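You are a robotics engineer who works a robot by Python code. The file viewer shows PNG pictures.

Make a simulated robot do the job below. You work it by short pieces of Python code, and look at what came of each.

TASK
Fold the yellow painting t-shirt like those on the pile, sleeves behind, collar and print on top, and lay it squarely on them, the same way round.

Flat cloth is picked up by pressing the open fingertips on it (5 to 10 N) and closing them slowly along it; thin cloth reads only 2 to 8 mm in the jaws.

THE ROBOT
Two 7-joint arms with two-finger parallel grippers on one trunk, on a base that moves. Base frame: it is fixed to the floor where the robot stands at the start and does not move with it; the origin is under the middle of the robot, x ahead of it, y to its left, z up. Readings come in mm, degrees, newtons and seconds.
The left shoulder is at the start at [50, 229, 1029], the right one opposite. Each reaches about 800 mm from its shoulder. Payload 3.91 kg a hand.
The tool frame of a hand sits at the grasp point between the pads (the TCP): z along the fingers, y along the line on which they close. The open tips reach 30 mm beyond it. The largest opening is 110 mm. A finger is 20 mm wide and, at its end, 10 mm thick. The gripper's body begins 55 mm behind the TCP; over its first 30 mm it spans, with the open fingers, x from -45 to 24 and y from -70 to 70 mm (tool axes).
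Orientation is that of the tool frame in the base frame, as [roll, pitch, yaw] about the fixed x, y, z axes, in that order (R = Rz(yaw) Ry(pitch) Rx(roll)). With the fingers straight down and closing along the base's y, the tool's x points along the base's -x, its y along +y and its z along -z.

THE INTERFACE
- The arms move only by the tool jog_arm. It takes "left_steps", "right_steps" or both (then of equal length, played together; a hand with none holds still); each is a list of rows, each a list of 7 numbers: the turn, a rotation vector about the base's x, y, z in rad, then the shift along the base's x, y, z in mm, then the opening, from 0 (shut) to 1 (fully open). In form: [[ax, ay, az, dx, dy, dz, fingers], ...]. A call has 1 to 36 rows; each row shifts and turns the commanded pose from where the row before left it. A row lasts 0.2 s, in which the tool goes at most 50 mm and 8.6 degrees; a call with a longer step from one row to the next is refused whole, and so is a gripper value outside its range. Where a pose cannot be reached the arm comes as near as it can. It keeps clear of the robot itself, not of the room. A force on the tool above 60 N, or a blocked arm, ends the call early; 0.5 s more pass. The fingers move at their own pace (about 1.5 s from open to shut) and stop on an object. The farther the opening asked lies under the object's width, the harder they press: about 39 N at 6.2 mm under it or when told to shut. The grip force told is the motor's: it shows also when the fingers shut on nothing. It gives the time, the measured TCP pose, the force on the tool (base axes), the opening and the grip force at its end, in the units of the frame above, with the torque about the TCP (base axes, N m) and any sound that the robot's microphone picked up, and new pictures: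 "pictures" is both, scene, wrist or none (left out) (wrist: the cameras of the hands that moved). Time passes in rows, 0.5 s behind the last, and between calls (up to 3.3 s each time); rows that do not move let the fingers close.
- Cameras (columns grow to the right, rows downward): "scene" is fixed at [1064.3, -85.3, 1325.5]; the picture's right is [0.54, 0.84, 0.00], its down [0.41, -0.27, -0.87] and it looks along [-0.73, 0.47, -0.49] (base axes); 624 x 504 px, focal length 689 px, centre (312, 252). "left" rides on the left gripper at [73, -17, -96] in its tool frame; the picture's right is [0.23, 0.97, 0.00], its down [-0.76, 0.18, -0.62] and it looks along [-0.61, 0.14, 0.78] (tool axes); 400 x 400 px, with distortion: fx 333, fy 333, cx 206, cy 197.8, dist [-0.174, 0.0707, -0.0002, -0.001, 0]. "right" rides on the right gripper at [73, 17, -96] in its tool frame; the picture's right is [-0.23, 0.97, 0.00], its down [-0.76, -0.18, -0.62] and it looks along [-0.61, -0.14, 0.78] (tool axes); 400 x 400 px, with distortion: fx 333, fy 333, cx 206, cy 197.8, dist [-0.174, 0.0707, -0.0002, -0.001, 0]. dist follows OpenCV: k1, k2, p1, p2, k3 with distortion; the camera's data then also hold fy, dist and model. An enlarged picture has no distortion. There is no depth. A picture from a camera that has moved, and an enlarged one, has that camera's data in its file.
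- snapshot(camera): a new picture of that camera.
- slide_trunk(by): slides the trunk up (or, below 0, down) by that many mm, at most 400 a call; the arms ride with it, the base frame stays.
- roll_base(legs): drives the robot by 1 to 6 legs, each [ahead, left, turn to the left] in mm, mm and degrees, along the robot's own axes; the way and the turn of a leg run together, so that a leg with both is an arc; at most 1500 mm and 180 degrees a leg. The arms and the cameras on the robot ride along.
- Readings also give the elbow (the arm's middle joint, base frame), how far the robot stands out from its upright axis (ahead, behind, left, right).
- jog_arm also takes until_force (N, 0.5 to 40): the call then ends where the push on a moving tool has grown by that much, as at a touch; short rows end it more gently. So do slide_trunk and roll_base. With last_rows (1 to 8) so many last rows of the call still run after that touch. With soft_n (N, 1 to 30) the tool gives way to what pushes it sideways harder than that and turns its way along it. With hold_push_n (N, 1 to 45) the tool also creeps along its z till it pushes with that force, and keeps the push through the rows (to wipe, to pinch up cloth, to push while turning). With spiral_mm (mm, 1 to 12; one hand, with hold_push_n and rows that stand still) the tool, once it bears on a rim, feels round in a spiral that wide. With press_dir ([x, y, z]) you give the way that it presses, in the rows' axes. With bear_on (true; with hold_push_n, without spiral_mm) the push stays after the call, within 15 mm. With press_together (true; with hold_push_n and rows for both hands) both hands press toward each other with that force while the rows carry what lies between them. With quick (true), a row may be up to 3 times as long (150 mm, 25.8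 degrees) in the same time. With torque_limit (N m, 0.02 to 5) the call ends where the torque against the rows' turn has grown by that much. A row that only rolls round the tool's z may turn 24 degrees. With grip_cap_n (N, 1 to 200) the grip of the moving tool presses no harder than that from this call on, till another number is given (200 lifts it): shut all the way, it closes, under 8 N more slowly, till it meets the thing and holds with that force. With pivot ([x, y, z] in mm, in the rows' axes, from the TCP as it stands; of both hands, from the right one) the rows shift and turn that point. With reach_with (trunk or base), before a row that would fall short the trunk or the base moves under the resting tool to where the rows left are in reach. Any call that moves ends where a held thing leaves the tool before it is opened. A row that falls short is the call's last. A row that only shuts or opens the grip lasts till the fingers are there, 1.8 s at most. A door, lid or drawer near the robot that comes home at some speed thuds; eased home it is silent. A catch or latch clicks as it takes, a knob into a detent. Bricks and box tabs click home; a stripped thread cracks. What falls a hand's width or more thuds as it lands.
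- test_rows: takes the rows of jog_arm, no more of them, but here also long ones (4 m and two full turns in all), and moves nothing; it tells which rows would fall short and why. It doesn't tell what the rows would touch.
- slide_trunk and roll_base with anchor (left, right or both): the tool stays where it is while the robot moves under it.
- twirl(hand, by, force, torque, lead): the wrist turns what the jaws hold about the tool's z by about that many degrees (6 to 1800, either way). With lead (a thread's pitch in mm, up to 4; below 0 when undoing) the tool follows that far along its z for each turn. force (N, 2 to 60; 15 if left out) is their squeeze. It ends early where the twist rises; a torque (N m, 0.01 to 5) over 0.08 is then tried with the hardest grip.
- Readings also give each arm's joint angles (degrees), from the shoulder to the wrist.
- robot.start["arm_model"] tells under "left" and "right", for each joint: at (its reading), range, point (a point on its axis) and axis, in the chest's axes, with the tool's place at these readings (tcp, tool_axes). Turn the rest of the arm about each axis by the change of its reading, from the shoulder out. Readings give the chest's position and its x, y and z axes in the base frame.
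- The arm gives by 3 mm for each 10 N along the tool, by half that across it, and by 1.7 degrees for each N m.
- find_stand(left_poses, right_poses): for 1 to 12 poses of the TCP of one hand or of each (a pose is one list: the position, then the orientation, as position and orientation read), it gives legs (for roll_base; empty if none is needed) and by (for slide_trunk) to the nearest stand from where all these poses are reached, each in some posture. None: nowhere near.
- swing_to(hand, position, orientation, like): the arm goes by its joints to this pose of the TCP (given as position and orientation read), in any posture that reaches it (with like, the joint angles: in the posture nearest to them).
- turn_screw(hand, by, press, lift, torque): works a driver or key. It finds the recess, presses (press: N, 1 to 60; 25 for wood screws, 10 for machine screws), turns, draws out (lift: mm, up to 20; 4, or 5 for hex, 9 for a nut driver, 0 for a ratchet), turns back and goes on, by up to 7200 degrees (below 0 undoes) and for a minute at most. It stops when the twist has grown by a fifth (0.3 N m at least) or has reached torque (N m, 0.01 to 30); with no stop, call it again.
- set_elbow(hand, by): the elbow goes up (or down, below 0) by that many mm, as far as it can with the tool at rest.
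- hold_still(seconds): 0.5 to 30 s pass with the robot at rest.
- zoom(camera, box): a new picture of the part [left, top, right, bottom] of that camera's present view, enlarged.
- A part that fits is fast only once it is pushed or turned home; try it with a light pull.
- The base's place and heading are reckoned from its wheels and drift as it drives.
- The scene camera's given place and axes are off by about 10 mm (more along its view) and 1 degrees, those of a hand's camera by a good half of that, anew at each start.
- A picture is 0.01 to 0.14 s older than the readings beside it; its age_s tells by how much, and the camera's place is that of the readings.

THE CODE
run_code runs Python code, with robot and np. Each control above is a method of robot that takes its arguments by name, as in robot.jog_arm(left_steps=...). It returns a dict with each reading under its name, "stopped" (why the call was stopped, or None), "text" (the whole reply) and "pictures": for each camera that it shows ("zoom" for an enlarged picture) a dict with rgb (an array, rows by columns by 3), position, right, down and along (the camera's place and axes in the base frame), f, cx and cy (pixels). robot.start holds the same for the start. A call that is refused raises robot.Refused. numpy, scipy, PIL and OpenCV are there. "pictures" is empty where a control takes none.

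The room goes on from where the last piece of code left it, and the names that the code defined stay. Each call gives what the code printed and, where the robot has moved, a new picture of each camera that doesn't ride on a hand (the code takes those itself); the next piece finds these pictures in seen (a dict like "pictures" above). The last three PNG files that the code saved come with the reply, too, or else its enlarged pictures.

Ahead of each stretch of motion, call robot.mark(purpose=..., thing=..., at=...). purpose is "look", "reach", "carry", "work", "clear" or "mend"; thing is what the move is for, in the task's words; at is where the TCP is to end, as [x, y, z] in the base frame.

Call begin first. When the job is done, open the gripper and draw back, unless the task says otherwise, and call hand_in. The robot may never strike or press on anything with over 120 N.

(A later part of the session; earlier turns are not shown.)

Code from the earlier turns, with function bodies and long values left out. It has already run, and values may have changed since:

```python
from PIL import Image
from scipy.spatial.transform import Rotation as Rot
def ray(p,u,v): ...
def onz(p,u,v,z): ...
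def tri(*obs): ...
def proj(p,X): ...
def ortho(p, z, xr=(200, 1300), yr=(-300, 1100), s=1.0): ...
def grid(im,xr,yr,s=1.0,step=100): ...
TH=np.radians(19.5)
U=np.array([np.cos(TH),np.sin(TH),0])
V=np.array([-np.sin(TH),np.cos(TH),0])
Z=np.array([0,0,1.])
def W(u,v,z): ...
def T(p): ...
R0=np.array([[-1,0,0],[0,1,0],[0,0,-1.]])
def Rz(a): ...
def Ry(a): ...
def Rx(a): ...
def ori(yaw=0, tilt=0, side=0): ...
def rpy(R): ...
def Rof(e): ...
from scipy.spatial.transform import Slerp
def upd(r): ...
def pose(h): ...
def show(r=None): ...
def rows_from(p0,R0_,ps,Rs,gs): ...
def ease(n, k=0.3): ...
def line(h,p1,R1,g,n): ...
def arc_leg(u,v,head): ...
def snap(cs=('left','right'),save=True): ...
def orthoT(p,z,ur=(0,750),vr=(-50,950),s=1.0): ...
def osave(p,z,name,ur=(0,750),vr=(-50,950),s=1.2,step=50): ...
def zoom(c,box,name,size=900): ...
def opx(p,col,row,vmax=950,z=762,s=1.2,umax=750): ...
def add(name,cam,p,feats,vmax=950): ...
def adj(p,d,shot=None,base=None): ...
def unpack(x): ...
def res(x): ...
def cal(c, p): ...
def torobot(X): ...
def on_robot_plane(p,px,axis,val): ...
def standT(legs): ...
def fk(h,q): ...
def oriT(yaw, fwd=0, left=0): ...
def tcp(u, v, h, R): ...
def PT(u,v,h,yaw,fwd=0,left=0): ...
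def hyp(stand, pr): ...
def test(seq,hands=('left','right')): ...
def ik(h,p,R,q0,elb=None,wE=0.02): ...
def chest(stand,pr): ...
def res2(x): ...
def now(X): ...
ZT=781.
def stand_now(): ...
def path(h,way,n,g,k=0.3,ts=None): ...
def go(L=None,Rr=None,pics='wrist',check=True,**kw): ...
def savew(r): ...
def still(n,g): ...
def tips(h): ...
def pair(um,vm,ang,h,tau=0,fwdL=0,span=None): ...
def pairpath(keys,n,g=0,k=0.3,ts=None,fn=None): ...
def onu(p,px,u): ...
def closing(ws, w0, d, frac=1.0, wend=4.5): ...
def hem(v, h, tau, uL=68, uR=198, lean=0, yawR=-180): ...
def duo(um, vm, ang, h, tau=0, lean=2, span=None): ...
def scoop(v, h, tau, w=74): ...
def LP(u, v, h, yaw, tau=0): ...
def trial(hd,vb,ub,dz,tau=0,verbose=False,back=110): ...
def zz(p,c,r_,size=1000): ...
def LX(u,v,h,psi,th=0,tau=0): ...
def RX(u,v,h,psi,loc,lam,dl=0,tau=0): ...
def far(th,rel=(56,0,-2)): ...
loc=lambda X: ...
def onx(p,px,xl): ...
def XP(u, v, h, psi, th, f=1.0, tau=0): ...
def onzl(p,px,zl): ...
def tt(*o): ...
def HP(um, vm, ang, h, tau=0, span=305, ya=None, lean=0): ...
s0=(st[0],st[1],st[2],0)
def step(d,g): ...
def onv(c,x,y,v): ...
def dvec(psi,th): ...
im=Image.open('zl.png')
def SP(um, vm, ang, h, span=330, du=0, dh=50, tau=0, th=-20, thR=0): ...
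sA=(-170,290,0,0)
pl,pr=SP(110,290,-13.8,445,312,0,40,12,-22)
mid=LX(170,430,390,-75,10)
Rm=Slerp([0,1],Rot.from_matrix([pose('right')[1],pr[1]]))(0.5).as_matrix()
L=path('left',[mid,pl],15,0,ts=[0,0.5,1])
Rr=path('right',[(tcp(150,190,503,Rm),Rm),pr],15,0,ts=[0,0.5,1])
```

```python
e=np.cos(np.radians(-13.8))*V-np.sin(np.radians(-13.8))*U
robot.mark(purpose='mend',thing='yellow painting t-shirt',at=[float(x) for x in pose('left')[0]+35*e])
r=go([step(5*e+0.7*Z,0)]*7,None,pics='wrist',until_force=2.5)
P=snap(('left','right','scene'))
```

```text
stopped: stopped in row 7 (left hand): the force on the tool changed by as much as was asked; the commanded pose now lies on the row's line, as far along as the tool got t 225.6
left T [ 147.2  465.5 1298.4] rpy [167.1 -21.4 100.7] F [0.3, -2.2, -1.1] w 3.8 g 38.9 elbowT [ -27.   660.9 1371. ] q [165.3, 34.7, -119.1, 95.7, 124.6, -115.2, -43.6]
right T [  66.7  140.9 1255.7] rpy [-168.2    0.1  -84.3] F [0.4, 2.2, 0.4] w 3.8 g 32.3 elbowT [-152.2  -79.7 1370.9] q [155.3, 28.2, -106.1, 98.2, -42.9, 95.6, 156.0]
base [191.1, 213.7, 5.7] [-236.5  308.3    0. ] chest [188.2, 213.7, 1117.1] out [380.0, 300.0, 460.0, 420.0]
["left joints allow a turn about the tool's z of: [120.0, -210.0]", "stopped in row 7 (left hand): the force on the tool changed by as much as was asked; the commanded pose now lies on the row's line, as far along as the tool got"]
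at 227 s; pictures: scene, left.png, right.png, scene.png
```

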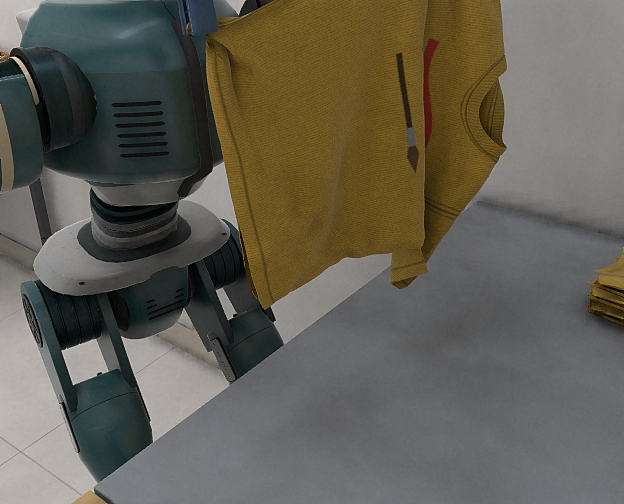

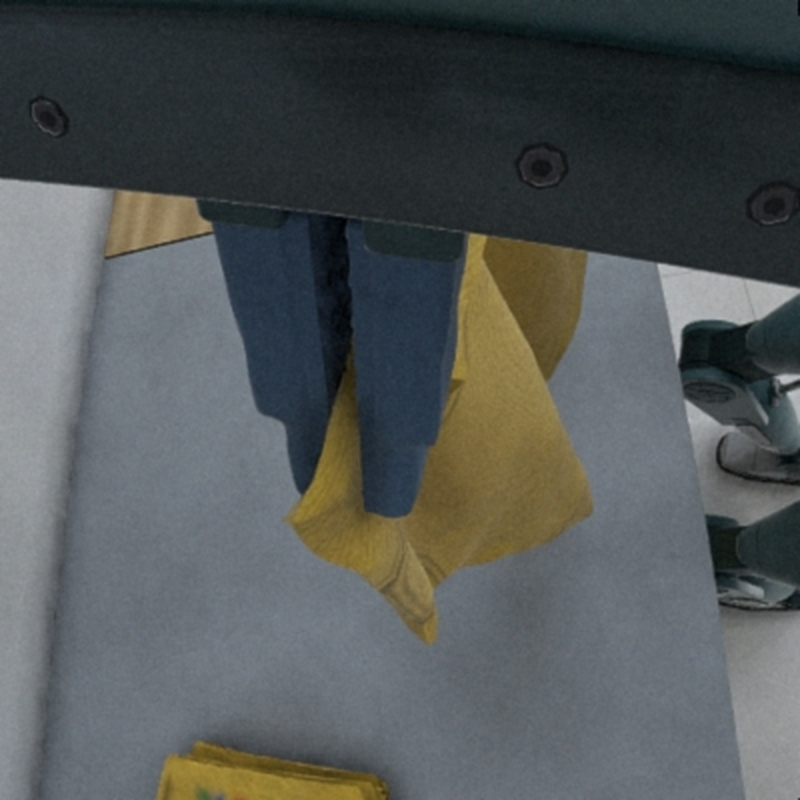

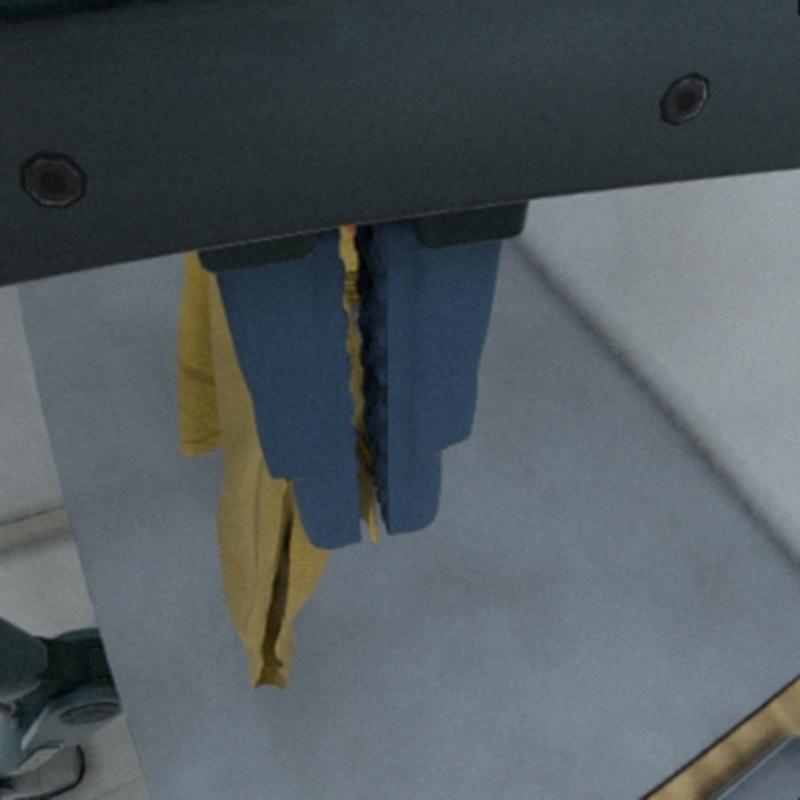

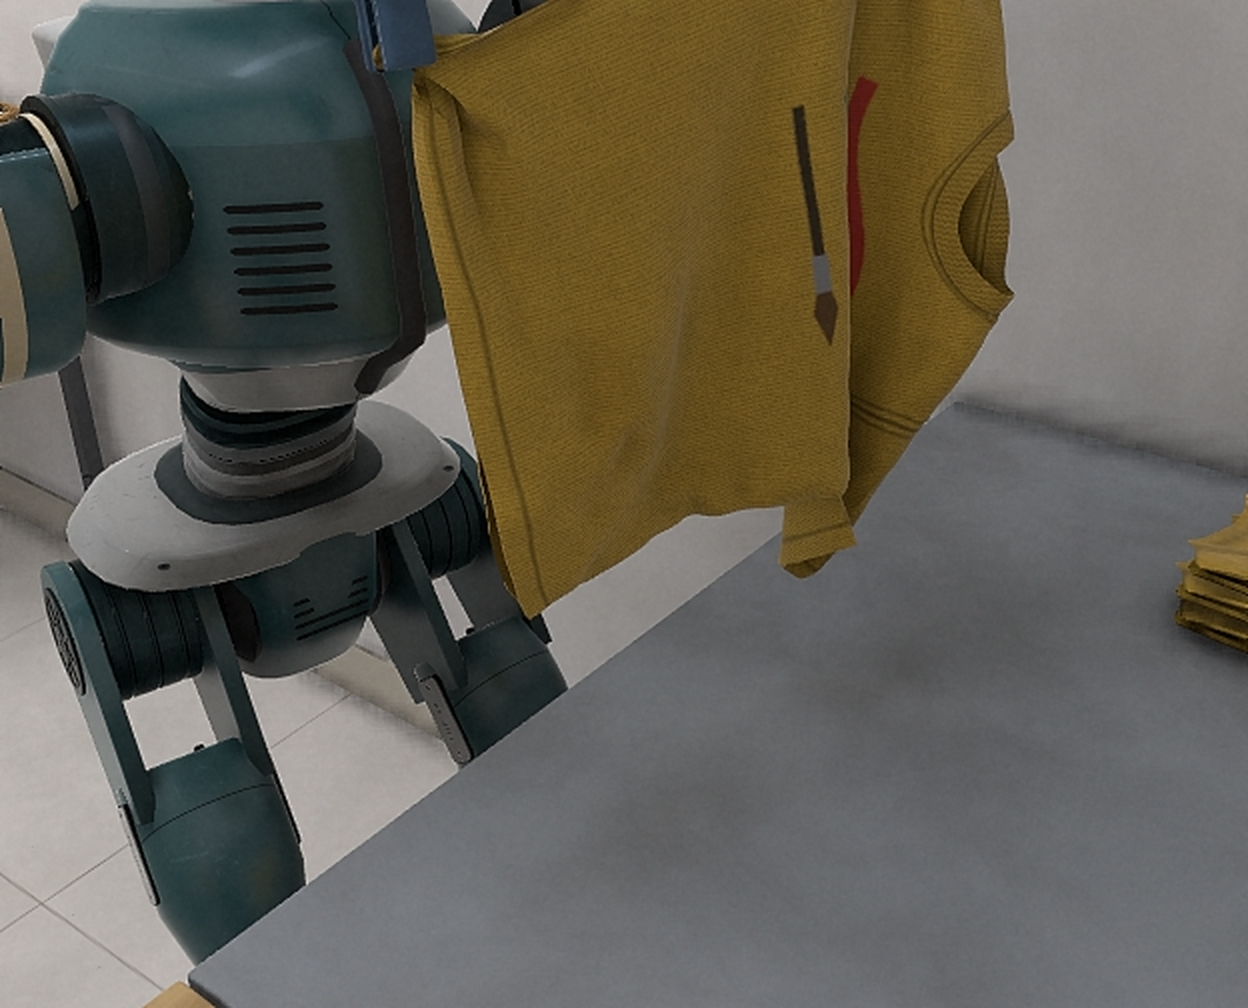

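```python
print(tips('left'),tips('right'))
tr=tips('right');ee=np.array([np.sin(np.radians(13.8)),np.cos(np.radians(13.8))])
span=332;mid=tr[:2]+ee*span/2
for th in (-50,-45,-40,-35):
    pl,pr=SP(mid[0],mid[1],-13.8,tr[2],span,0,62,12,th)
    L=path('left',[pl],6,0);t=robot.test_rows(left_steps=L)['text'];print(th,t[:150])
    if 'every row' in t: break
robot.mark(purpose='mend',thing='yellow painting t-shirt',at=[float(x) for x in pl[0]])
r=go(L+still(3,0),None,pics='wrist')
```

```text
[155.5 475.  490.2] [ 72.6 139.5 445.3]
-50 left hand would fall short: row 4, 5 (row 4: joint 1, 6 at its end (1 is at the shoulder); short by 6.0 mm and 6.0 degrees; the last pose is in reach 
-45 left hand would fall short: row 4, 5 (row 4: joint 1, 6 at its end (1 is at the shoulder); short by 4.0 mm and 2.0 degrees; the last pose is in reach 
-40 left hand would fall short: row 5 (row 5: joint 1, 6 at its end (1 is at the shoulder); short by 6.0 mm and 4.0 degrees; the last pose is in reach wit
-35 every row is in reach
stopped: None t 228.8
left T [ 145.   447.4 1308.8] rpy [165.3 -32.7 103.6] F [0.3, -0.6, -0.5] w 3.8 g 39.1 elbowT [ -48.6  614.5 1399. ] q [169.1, 24.1, -125.7, 93.9, 123.9, -115.6, -46.2]
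right T [  66.6  140.6 1255.6] rpy [-168.2    0.   -84.3] F [0.3, 1.1, 0.1] w 3.8 g 32.6 elbowT [-152.2  -79.7 1370.9] q [155.3, 28.2, -106.2, 98.2, -42.9, 95.7, 156.0]
base [191.1, 213.7, 5.7] [-236.5  308.3    0. ] chest [188.3, 213.6, 1116.8] out [390.0, 300.0, 410.0, 420.0]
["left joints allow a turn about the tool's z of: [0.0, 0.0]"]
at 229 s; pictures: scene
```

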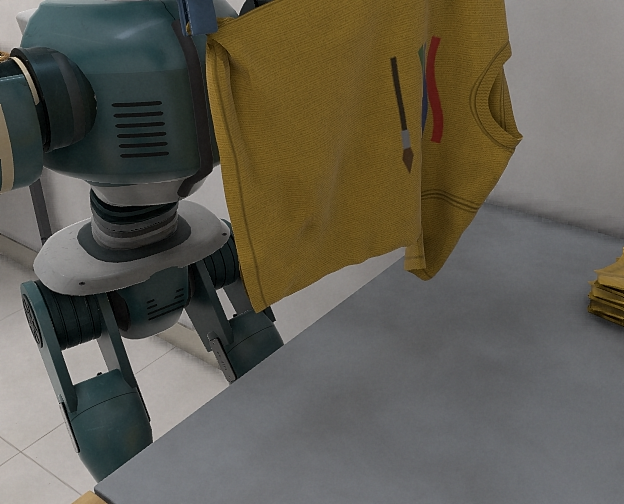

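```python
P=snap(('left','right','scene'))
```

```text
at 229 s; pictures: left.png, right.png, scene.png
```

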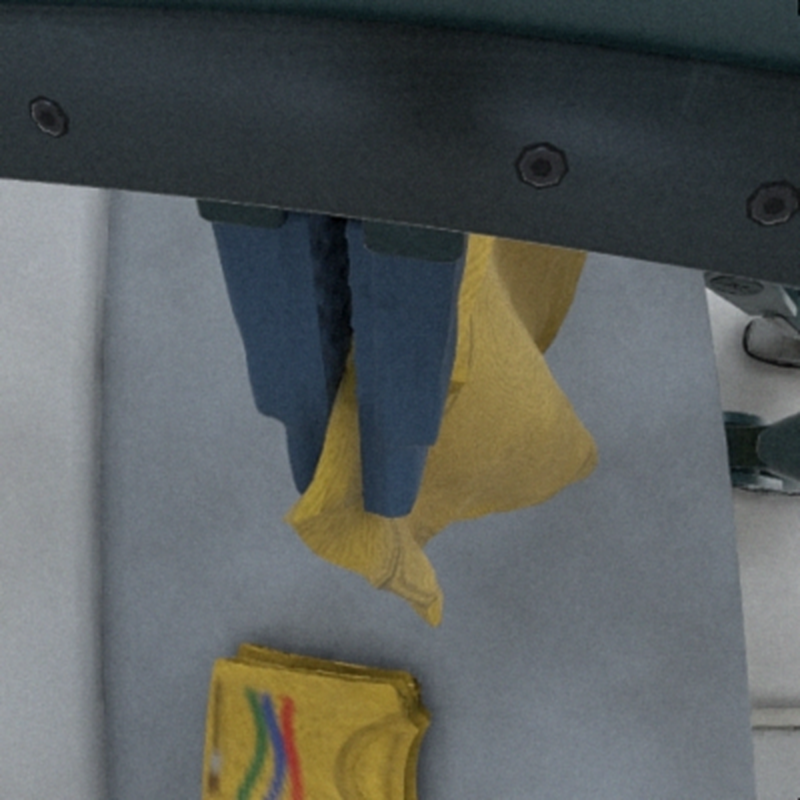

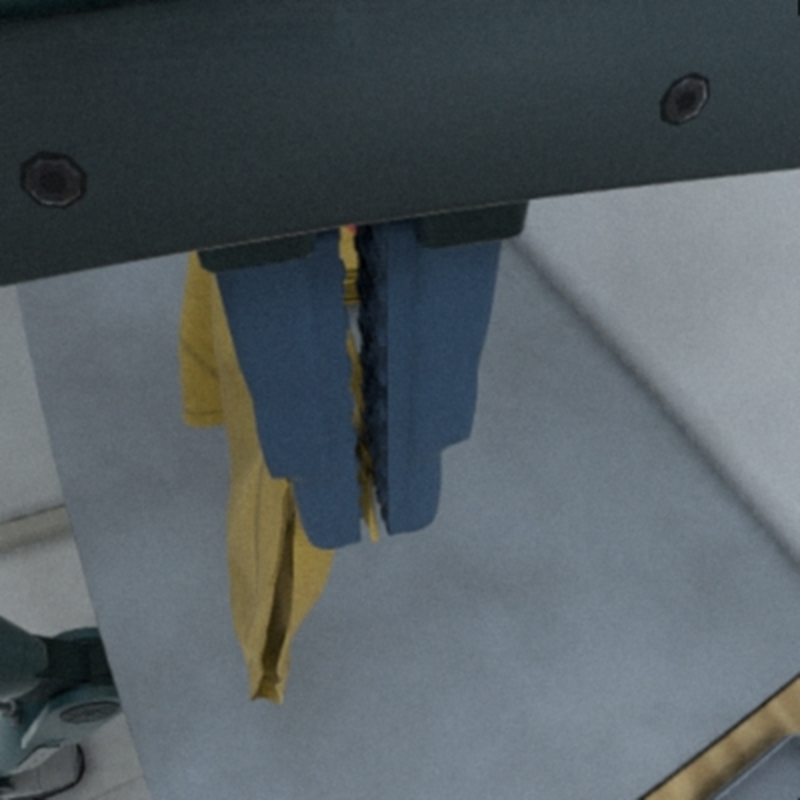

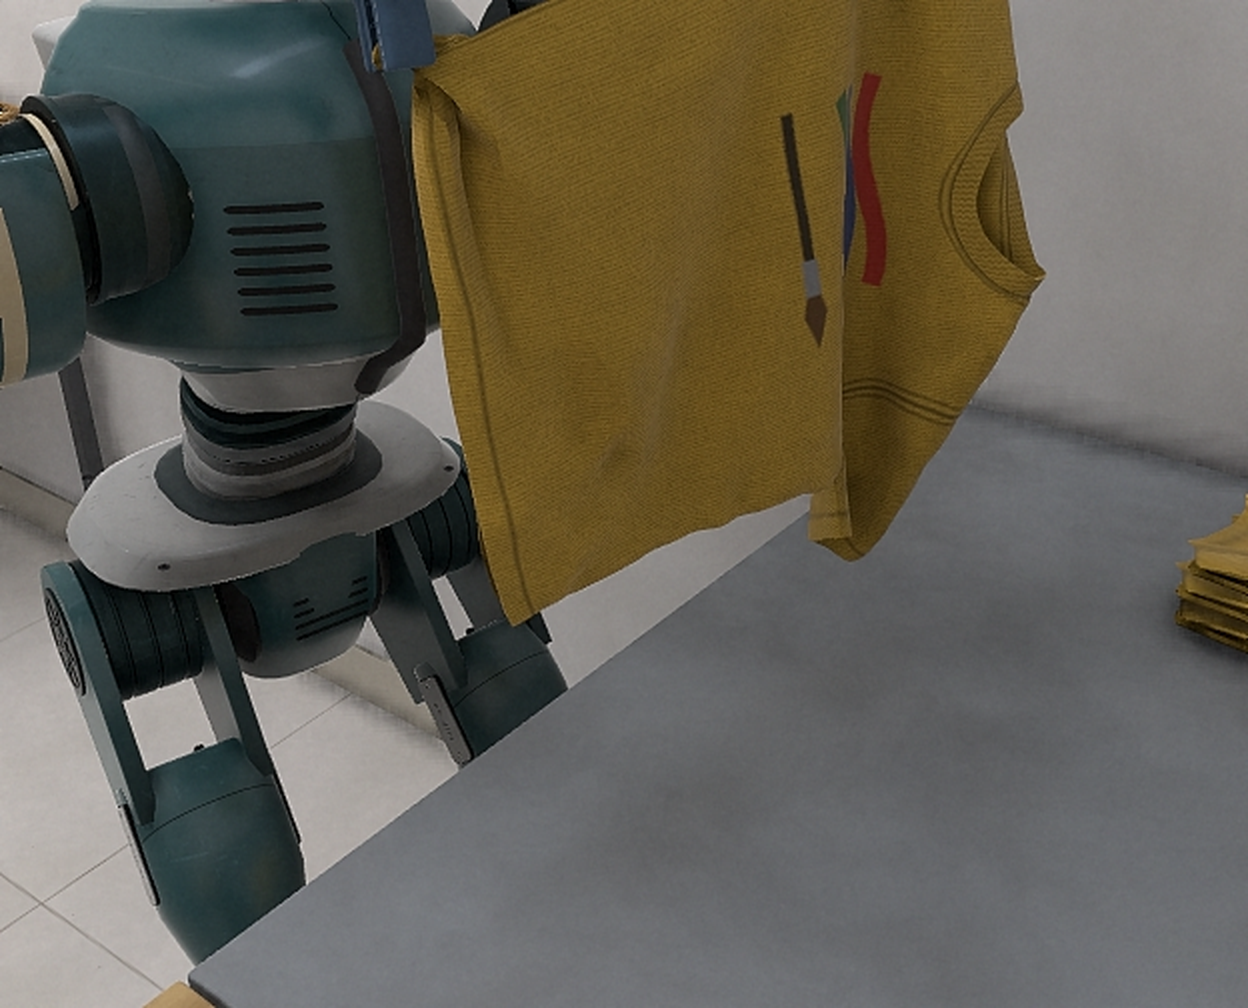

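```python
tl,tr=tips('left'),tips('right')
def SQ(uR,vR,hR,uL,vL,hL,ang,tau,th):
    B=Rz(np.degrees(TH)+ang)@Ry(-tau)
    RL=B@Rx(-th)@Rz(-90)@R0;RR=B@Rz(-270)@R0
    return [(tcp(uL,vL,hL,RL),RL),(tcp(uR,vR,hR,RR),RR)]
keys=[(*tr,*tl,-13.8,12,-35),
      (55,145,410,62,470,458,-5,12,-30),
      (72,145,335,78,468,382,0,12,-28),
      (190,145,240,205,468,278,0,20,-28),
      (310,145,130,335,468,160,0,28,-25),
      (372,145,62,405,468,90,0,32,-22)]
L,Rr=pairpath(keys,22,0,fn=SQ)
print(robot.test_rows(left_steps=L,right_steps=Rr)['text'])
```

```text
left max step [39.6  2.8] start off [-0.3  0.6  0.4]
right max step [40.2  2.8] start off [0.1 0.  0. ]
left hand would fall short: row 1, 2, 3, 4 (row 1: joint 1, 6 at its end (1 is at the shoulder); short by 13.0 mm and 1.0 degrees; another posture of the arm reaches the last pose; with reach_with the robot looks for a place from which the rows are in reach)
at 229 s; pictures: scene
```

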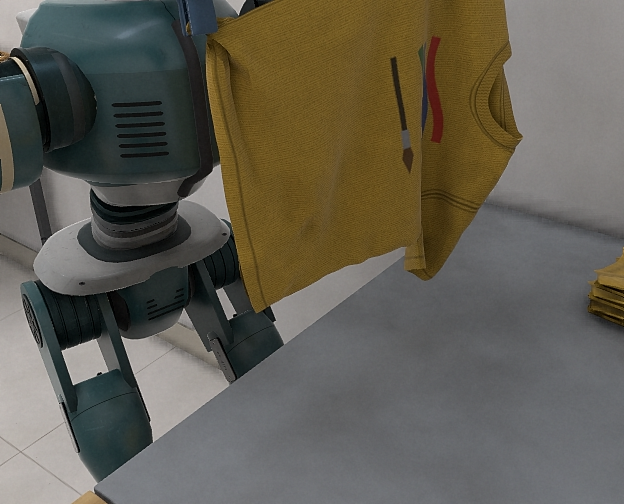

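```python
for u1,th1,ta in ((85,-18,5),(85,-10,5),(100,-18,0),(100,-10,0),(110,-5,0)):
    keys=[(*tr,*tl,-13.8,12,-35),
      (60,143,410,u1+15,468,455,-8,ta+3,th1-2),
      (72,145,335,u1,468,382,-3,ta,th1),
      (190,145,240,205,468,278,0,15,-25),
      (310,145,130,335,468,160,0,28,-25),
      (372,145,62,405,468,90,0,32,-22)]
    L,Rr=pairpath(keys,22,0,fn=SQ)
    t=robot.test_rows(left_steps=L,right_steps=Rr)['text'];print(u1,th1,ta,t[:250])
    if 'every row' in t: break
```

```text
left max step [38.3  4.6] start off [-0.3  0.6  0.4]
right max step [36.   2.8] start off [0.1 0.  0. ]
85 -18 5 left hand would fall short: row 1 (row 1: joint 1, 6 at its end (1 is at the shoulder); short by 9.0 mm and 2.0 degrees; another posture of the arm reaches the last pose; with reach_with the robot looks for a place from which the rows are in reach)
left max step [38.4  7. ] start off [-0.3  0.6  0.4]
right max step [36.1  2.8] start off [0.1 0.  0. ]
85 -10 5 every row is in reach
at 229 s; pictures: scene
```

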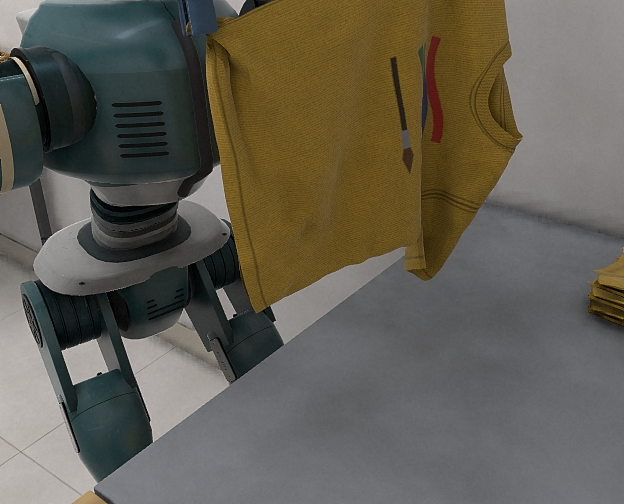

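```python
keys=[(*tr,*tl,-13.8,12,-35),
      (52,143,392,80,468,438,-6,6,-10),
      (88,145,325,122,468,368,-3,8,-15),
      (195,145,235,225,468,270,0,16,-25),
      (310,145,130,340,468,160,0,28,-25),
      (375,145,62,410,468,90,0,32,-22)]
L,Rr=pairpath(keys,24,0,fn=SQ)
robot.mark(purpose='mend',thing='yellow painting t-shirt',at=[float(x) for x in SQ(*keys[-1])[0][0]])
r=go(L,Rr,pics='wrist')
if r is not None:
    P=snap(('left','right','scene'))
```

```text
left max step [33.6  6.1] start off [-0.3  0.6  0.4]
right max step [31.1  2.6] start off [0.1 0.  0. ]
NOT RUN: left hand would fall short: row 1 (row 1: joint 1, 6 at its end (1 is at the shoulder); short by 11.0 mm and 3.0 degrees; another posture of the arm reaches the last pose; with reach_with the robot looks for a place from which the rows are in reach)
at 229 s; pictures: scene
```

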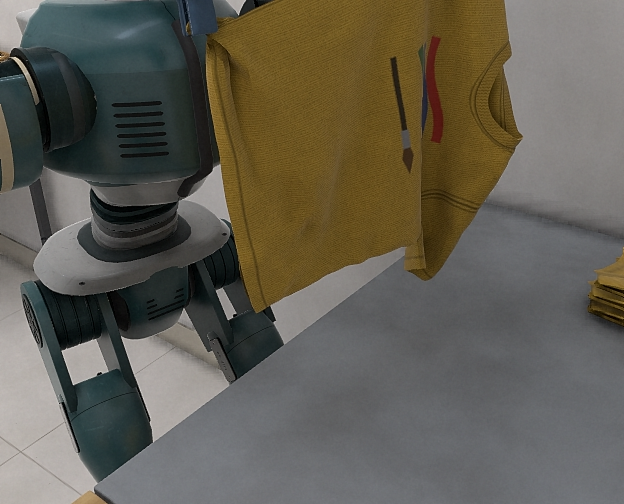

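```python
keys=[(*tr,*tl,-13.8,12,-35),
      (66,141,430,135,466,485,-12,10,-24),
      (52,143,392,82,468,438,-6,6,-10),
      (88,145,325,122,468,368,-3,8,-15),
      (195,145,235,225,468,270,0,16,-25),
      (310,145,130,340,468,160,0,28,-25),
      (375,145,62,410,468,90,0,32,-22)]
L,Rr=pairpath(keys,24,0,fn=SQ)
robot.mark(purpose='mend',thing='yellow painting t-shirt',at=[float(x) for x in SQ(*keys[-1])[0][0]])
r=go(L,Rr,pics='wrist')
if r is not None:
    P=snap(('left','right','scene'))
```

```text
left max step [33.3  5.7] start off [-0.3  0.6  0.4]
right max step [31.4  2.7] start off [0.1 0.  0. ]
stopped: None t 234.1
left T [394.7 457.5 896.3] rpy [146.2 -18.9 121.7] F [-0.1, -0.3, 0.0] w 3.8 g 38.7 elbowT [ 153.2  613.  1174.1] q [104.6, 33.1, -125.6, 88.1, 65.3, -74.7, -8.2]
right T [358.7 144.9 868.8] rpy [-148.3    0.1  -70.4] F [1.1, 0.5, 0.2] w 3.8 g 32.1 elbowT [  47.6  -27.5 1157.8] q [99.5, 9.3, -123.0, 73.1, -101.2, 43.7, 152.1]
base [191.1, 213.7, 5.7] [-236.5  308.3    0. ] chest [188.3, 213.5, 1117.2] out [650.0, 300.0, 460.0, 340.0]
["left joints allow a turn about the tool's z of: [170.0, -190.0]", "right joints allow a turn about the tool's z of: [20.0, -320.0]"]
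at 234 s; pictures: scene, left.png, right.png, scene.png
```

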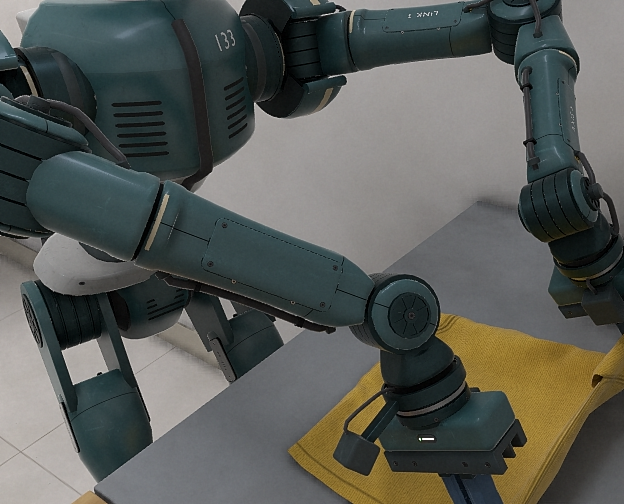

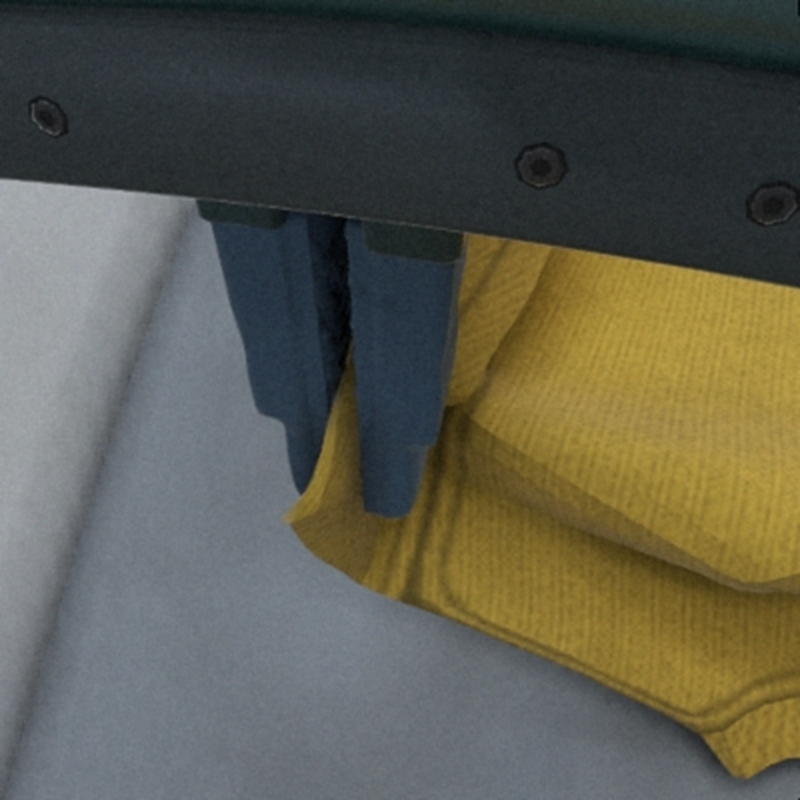

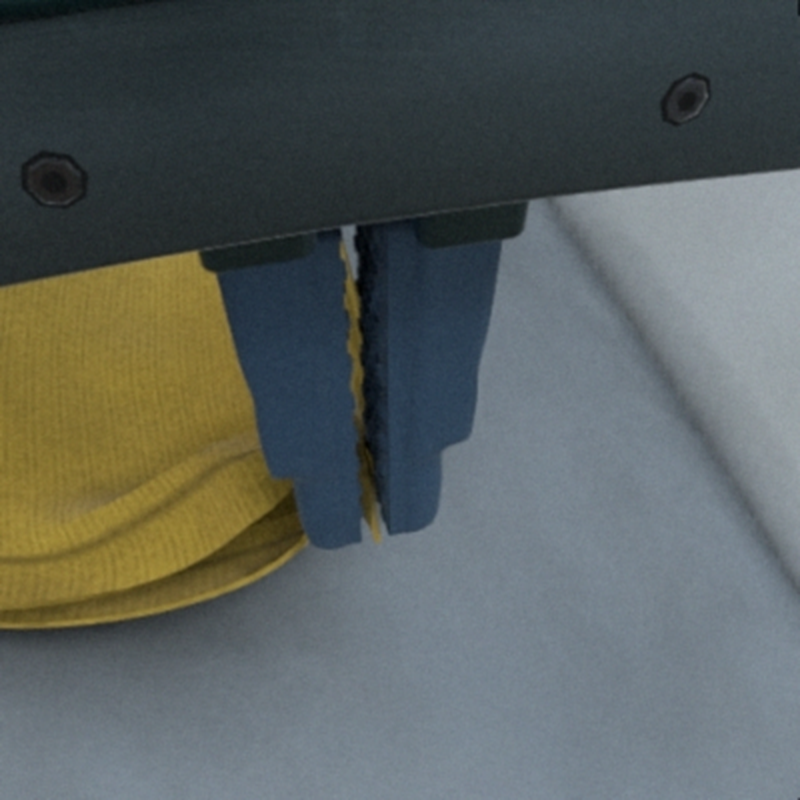

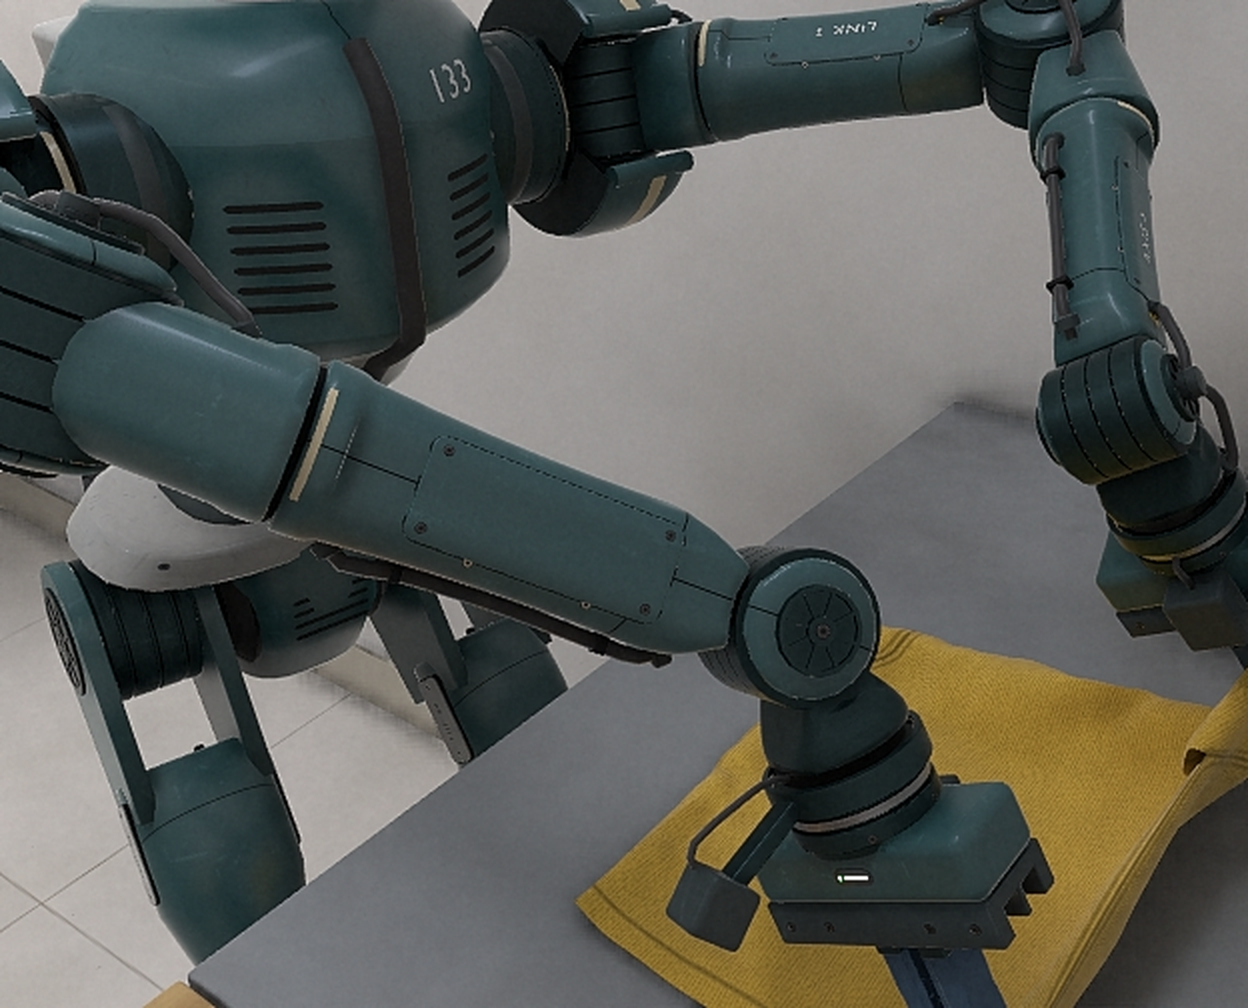

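```python
zs=zoom('scene',[400,280,624,480],'zs.png',1000)
osave(cal('scene',P['scene']),ZT+4,'os.png',(-20,480),(80,680),1.7,50)
osave(cal('left',P['left']),ZT+4,'ol.png',(100,500),(300,700),2.2,50)
```

```text
at 234 s; pictures: zs.png, os.png, ol.png
```

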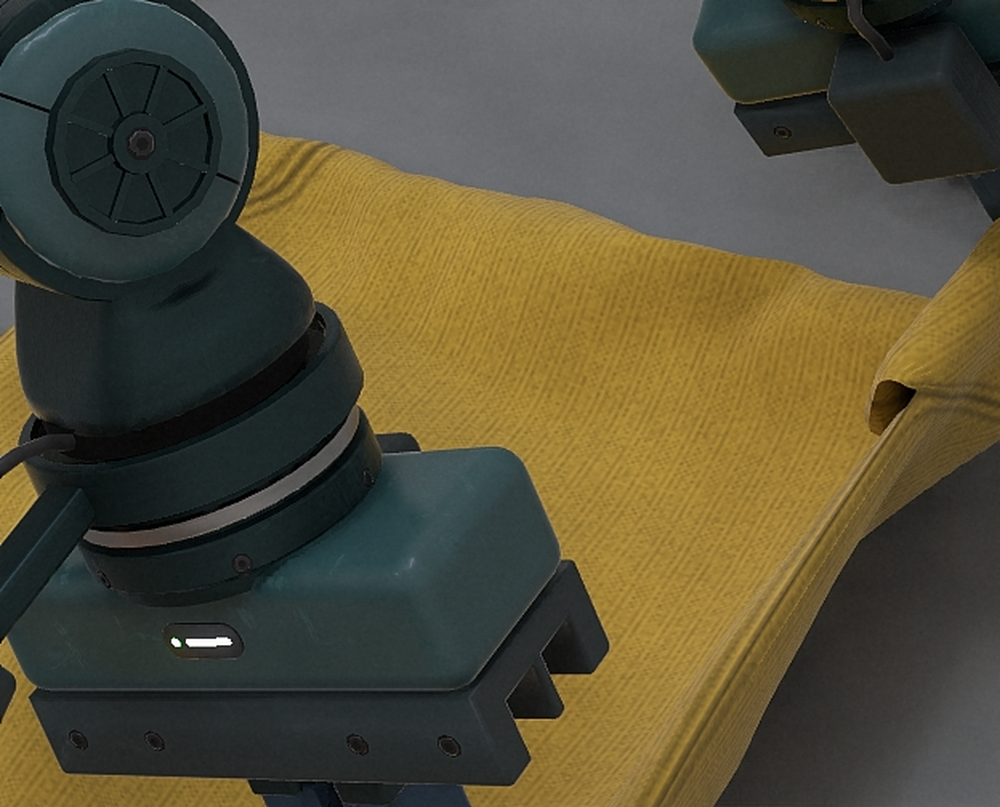

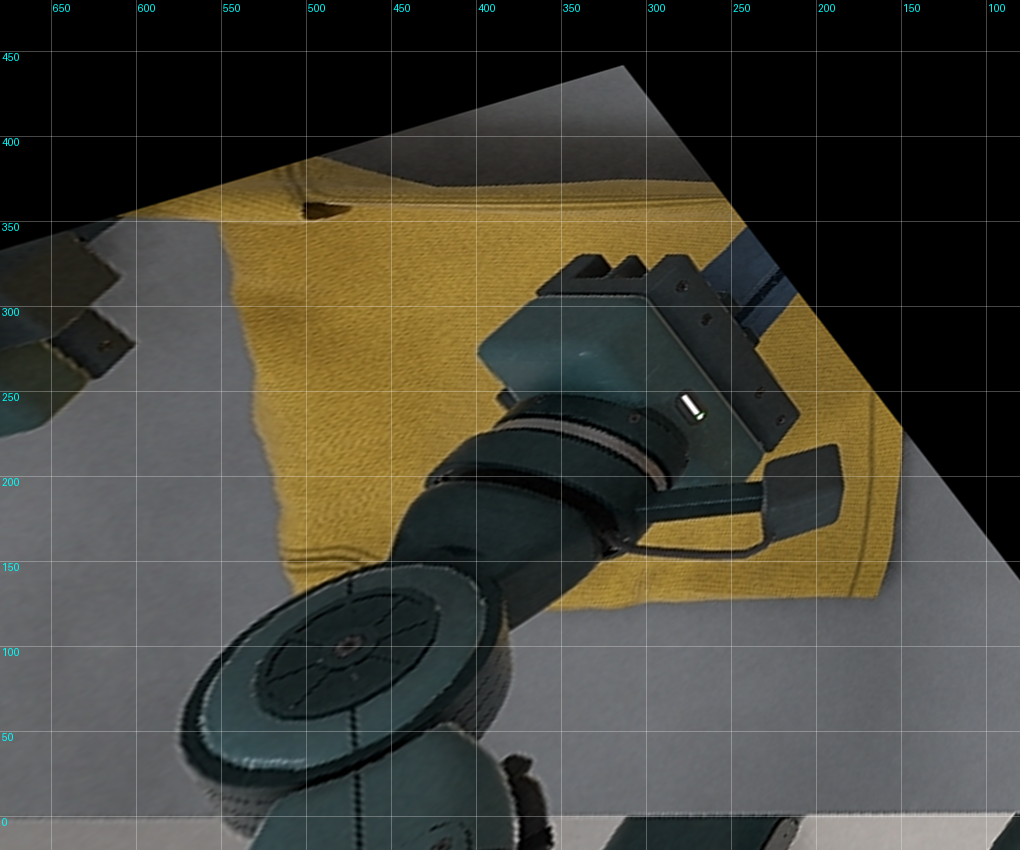

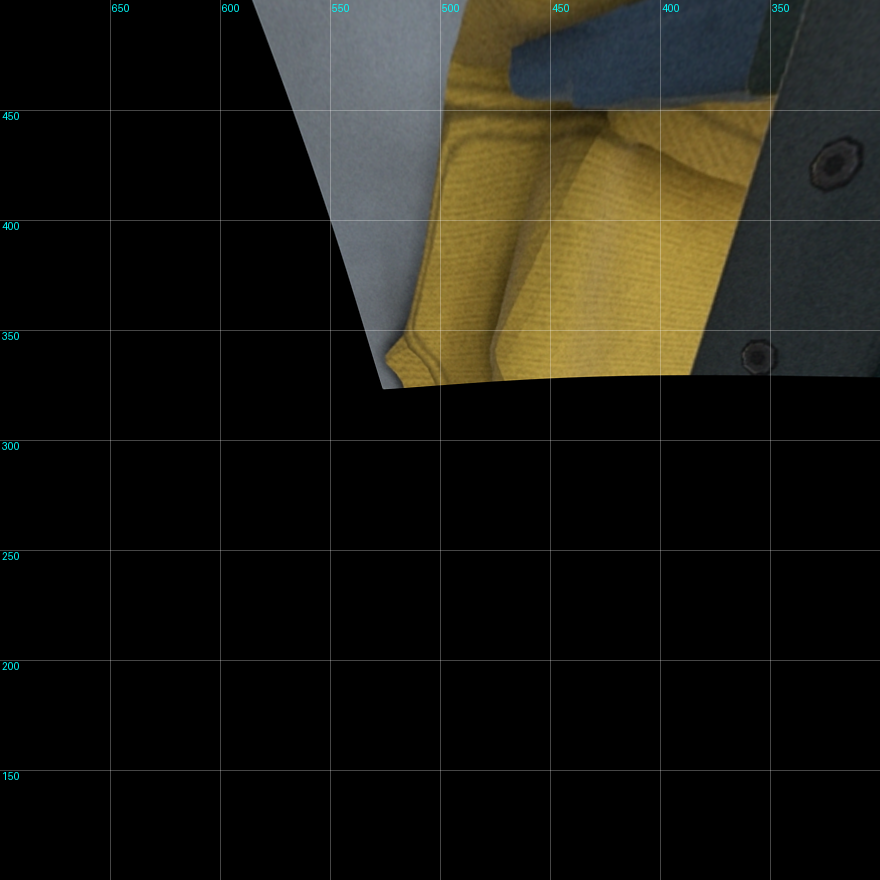

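```python
a=SQ(400,145,45,458,482,32,0,32,-15)
robot.mark(purpose='mend',thing='yellow painting t-shirt',at=[float(x) for x in a[0][0]])
L=path('left',[a[0]],4,0);Rr=path('right',[a[1]],4,0)
r=go(L+still(2,0.25),Rr+still(2,0),pics=None)
if r is not None:
    p0,Ra=pose('left');pl=PT(290,545,170,-90)
    robot.mark(purpose='mend',thing='collar of the yellow painting t-shirt',at=[float(x) for x in pl[0]])
    r=go(path('left',[(p0-Ra[:,2]*60+[0,0,20],Ra),pl],10,(0.25,0.9)),None,pics='wrist')
    P=snap(('left','scene'))
    osave(cal('left',P['left']),ZT+4,'ol.png',(0,560),(200,700),1.7,50)
```

```text
stopped: None t 235.9
left T [442.4 474.1 837.3] rpy [147.  -12.4 117.7] F [0.1, 0.2, 0.0] w 27.6 g 0.1 elbowT [ 157.6  615.7 1131. ] q [95.3, 34.0, -123.8, 75.1, 63.1, -59.3, -15.4]
right T [384.1 144.9 851.4] rpy [-147.7    0.   -70.4] F [1.2, 0.6, -0.1] w 3.8 g 32.5 elbowT [  55.7  -10.2 1134. ] q [95.0, 5.9, -122.0, 63.2, -99.3, 42.2, 146.2]
base [191.1, 213.7, 5.7] [-236.5  308.3    0. ] chest [188.3, 213.6, 1117.2] out [670.0, 300.0, 460.0, 320.0]
["left joints allow a turn about the tool's z of: [160.0, -200.0]", "right joints allow a turn about the tool's z of: [30.0, -320.0]"]
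stopped: None t 238.4
left T [290.3 544.3 981.6] rpy [179.9   0.2 109.4] F [0.3, 0.0, 0.0] w 98.3 g 0.1 elbowT [  65.2  744.9 1183.8] q [117.5, 61.9, -116.2, 97.4, 102.3, -86.6, -44.6]
right T [384.1 144.7 851.4] rpy [-147.7    0.   -70.5] F [1.3, 0.1, -0.1] w 3.8 g 32.3 elbowT [  55.7  -10.2 1134. ] q [95.0, 5.9, -122.0, 63.3, -99.3, 42.3, 146.2]
base [191.1, 213.7, 5.7] [-236.5  308.3    0. ] chest [188.3, 213.4, 1117.1] out [670.0, 300.0, 560.0, 320.0]
["left joints allow a turn about the tool's z of: [120.0, -220.0]"]
at 238 s; pictures: scene, left.png, scene.png, ol.png
```

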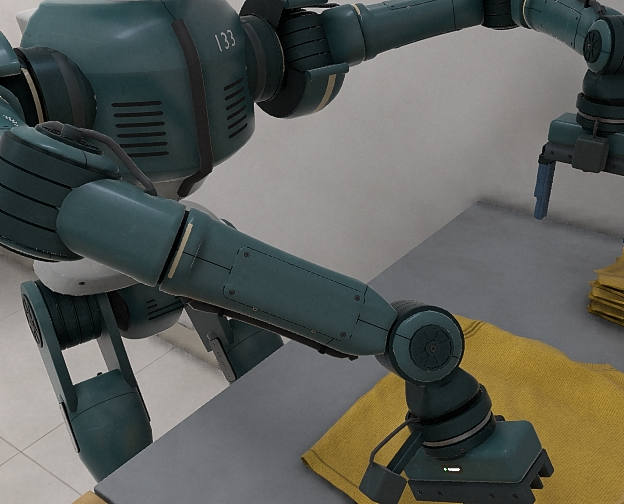

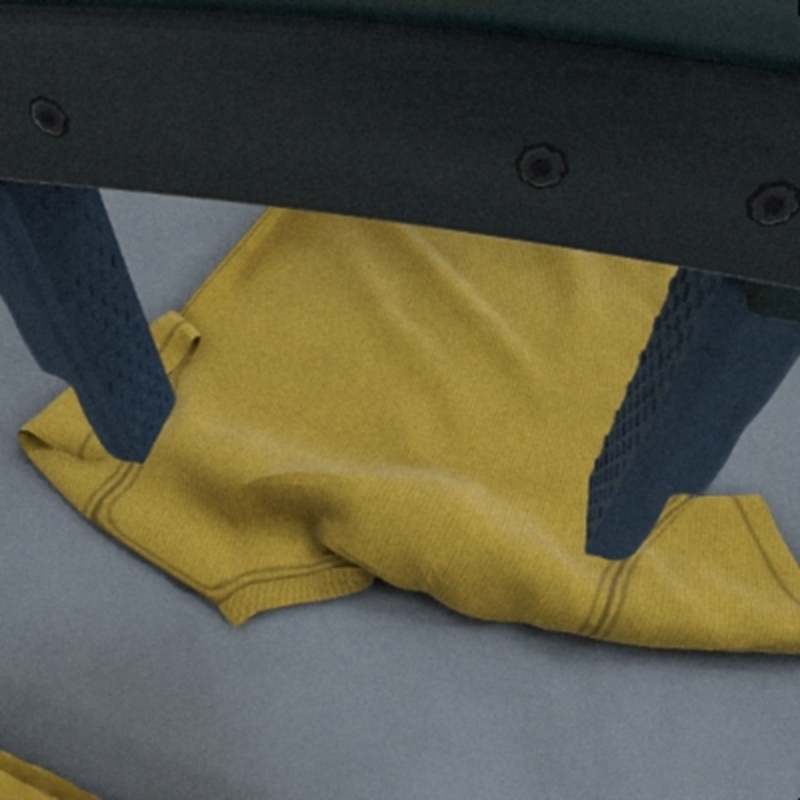

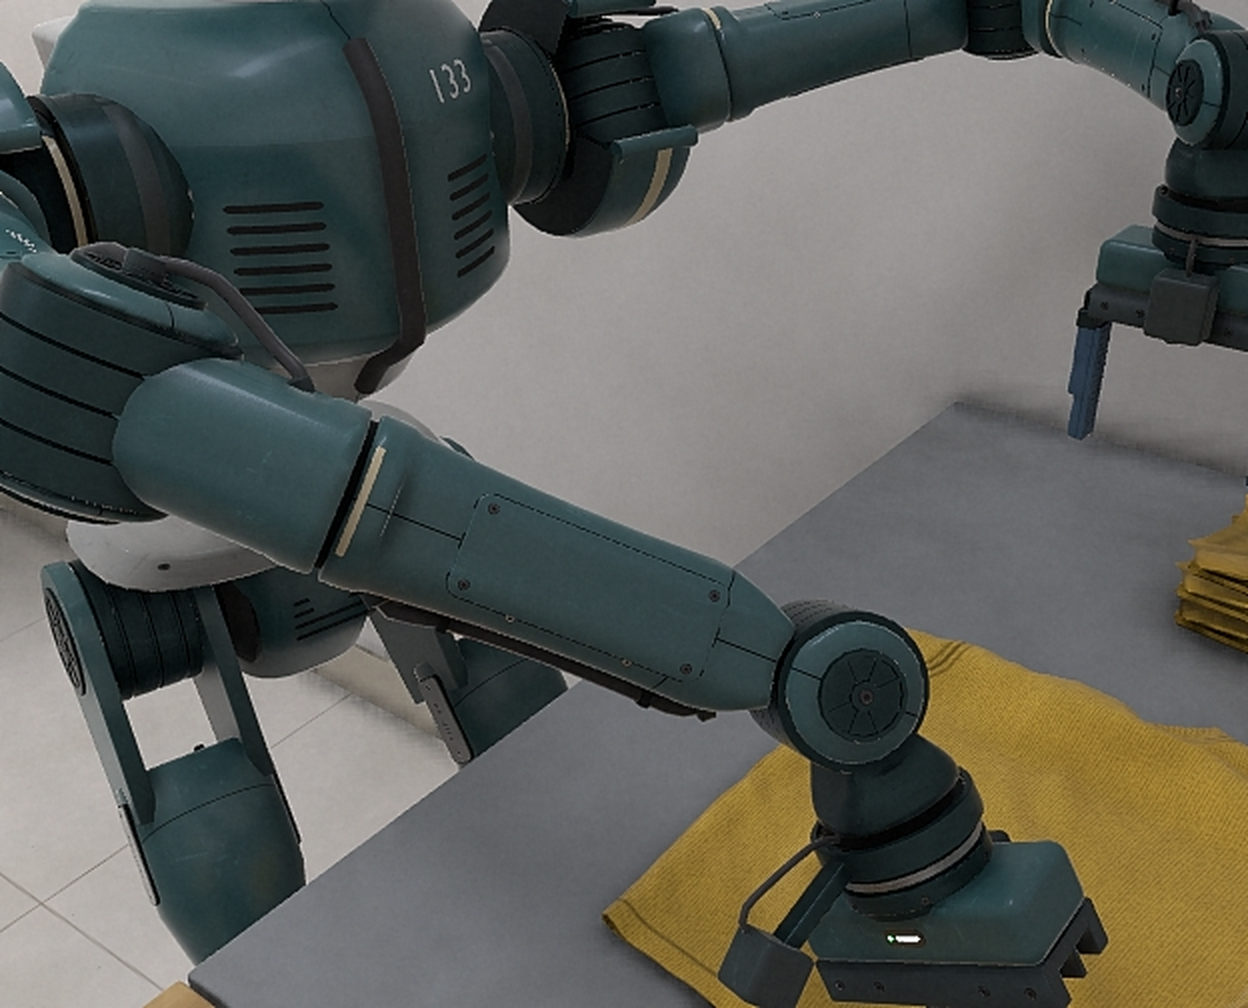

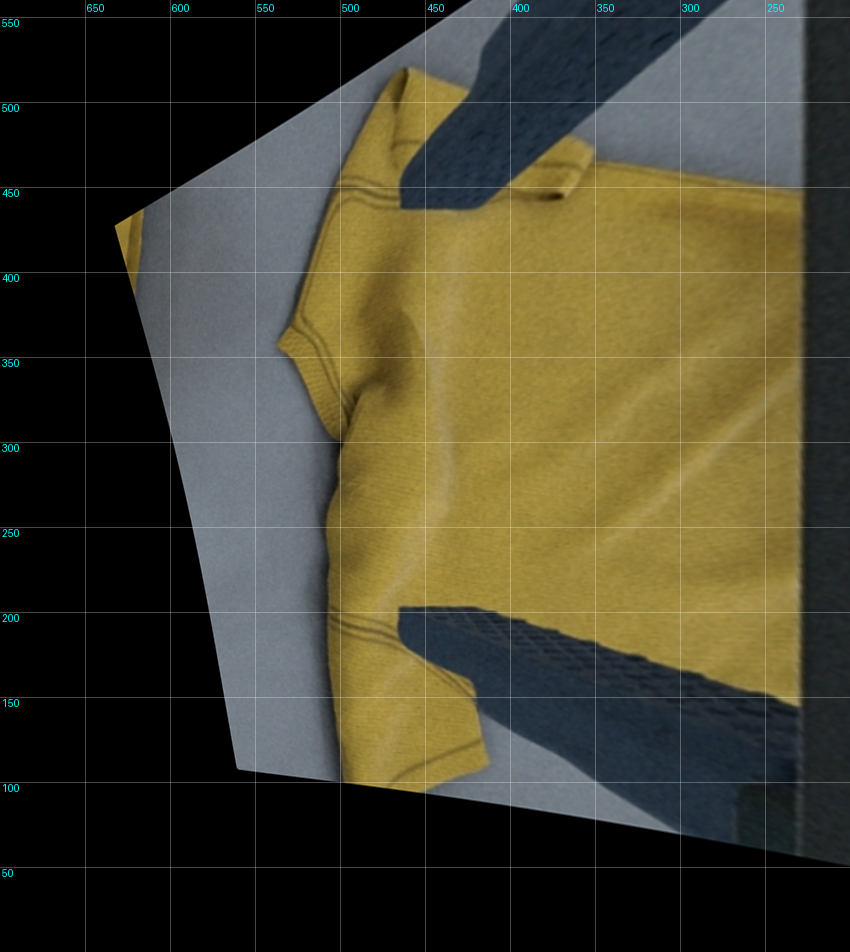

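```python
zl=zoom('left',[200,60,400,260],'zl.png',900)
for u in (425,435,445):
    print(u,robot.test_rows(left_steps=path('left',[PT(u,482,0,-90)],8,0.4))['text'][:200])
zs=zoom('scene',[440,300,624,484],'zs.png',900)
```

```text
425 every row is in reach
435 every row is in reach
445 every row is in reach
at 238 s; pictures: scene, zl.png, zs.png
```

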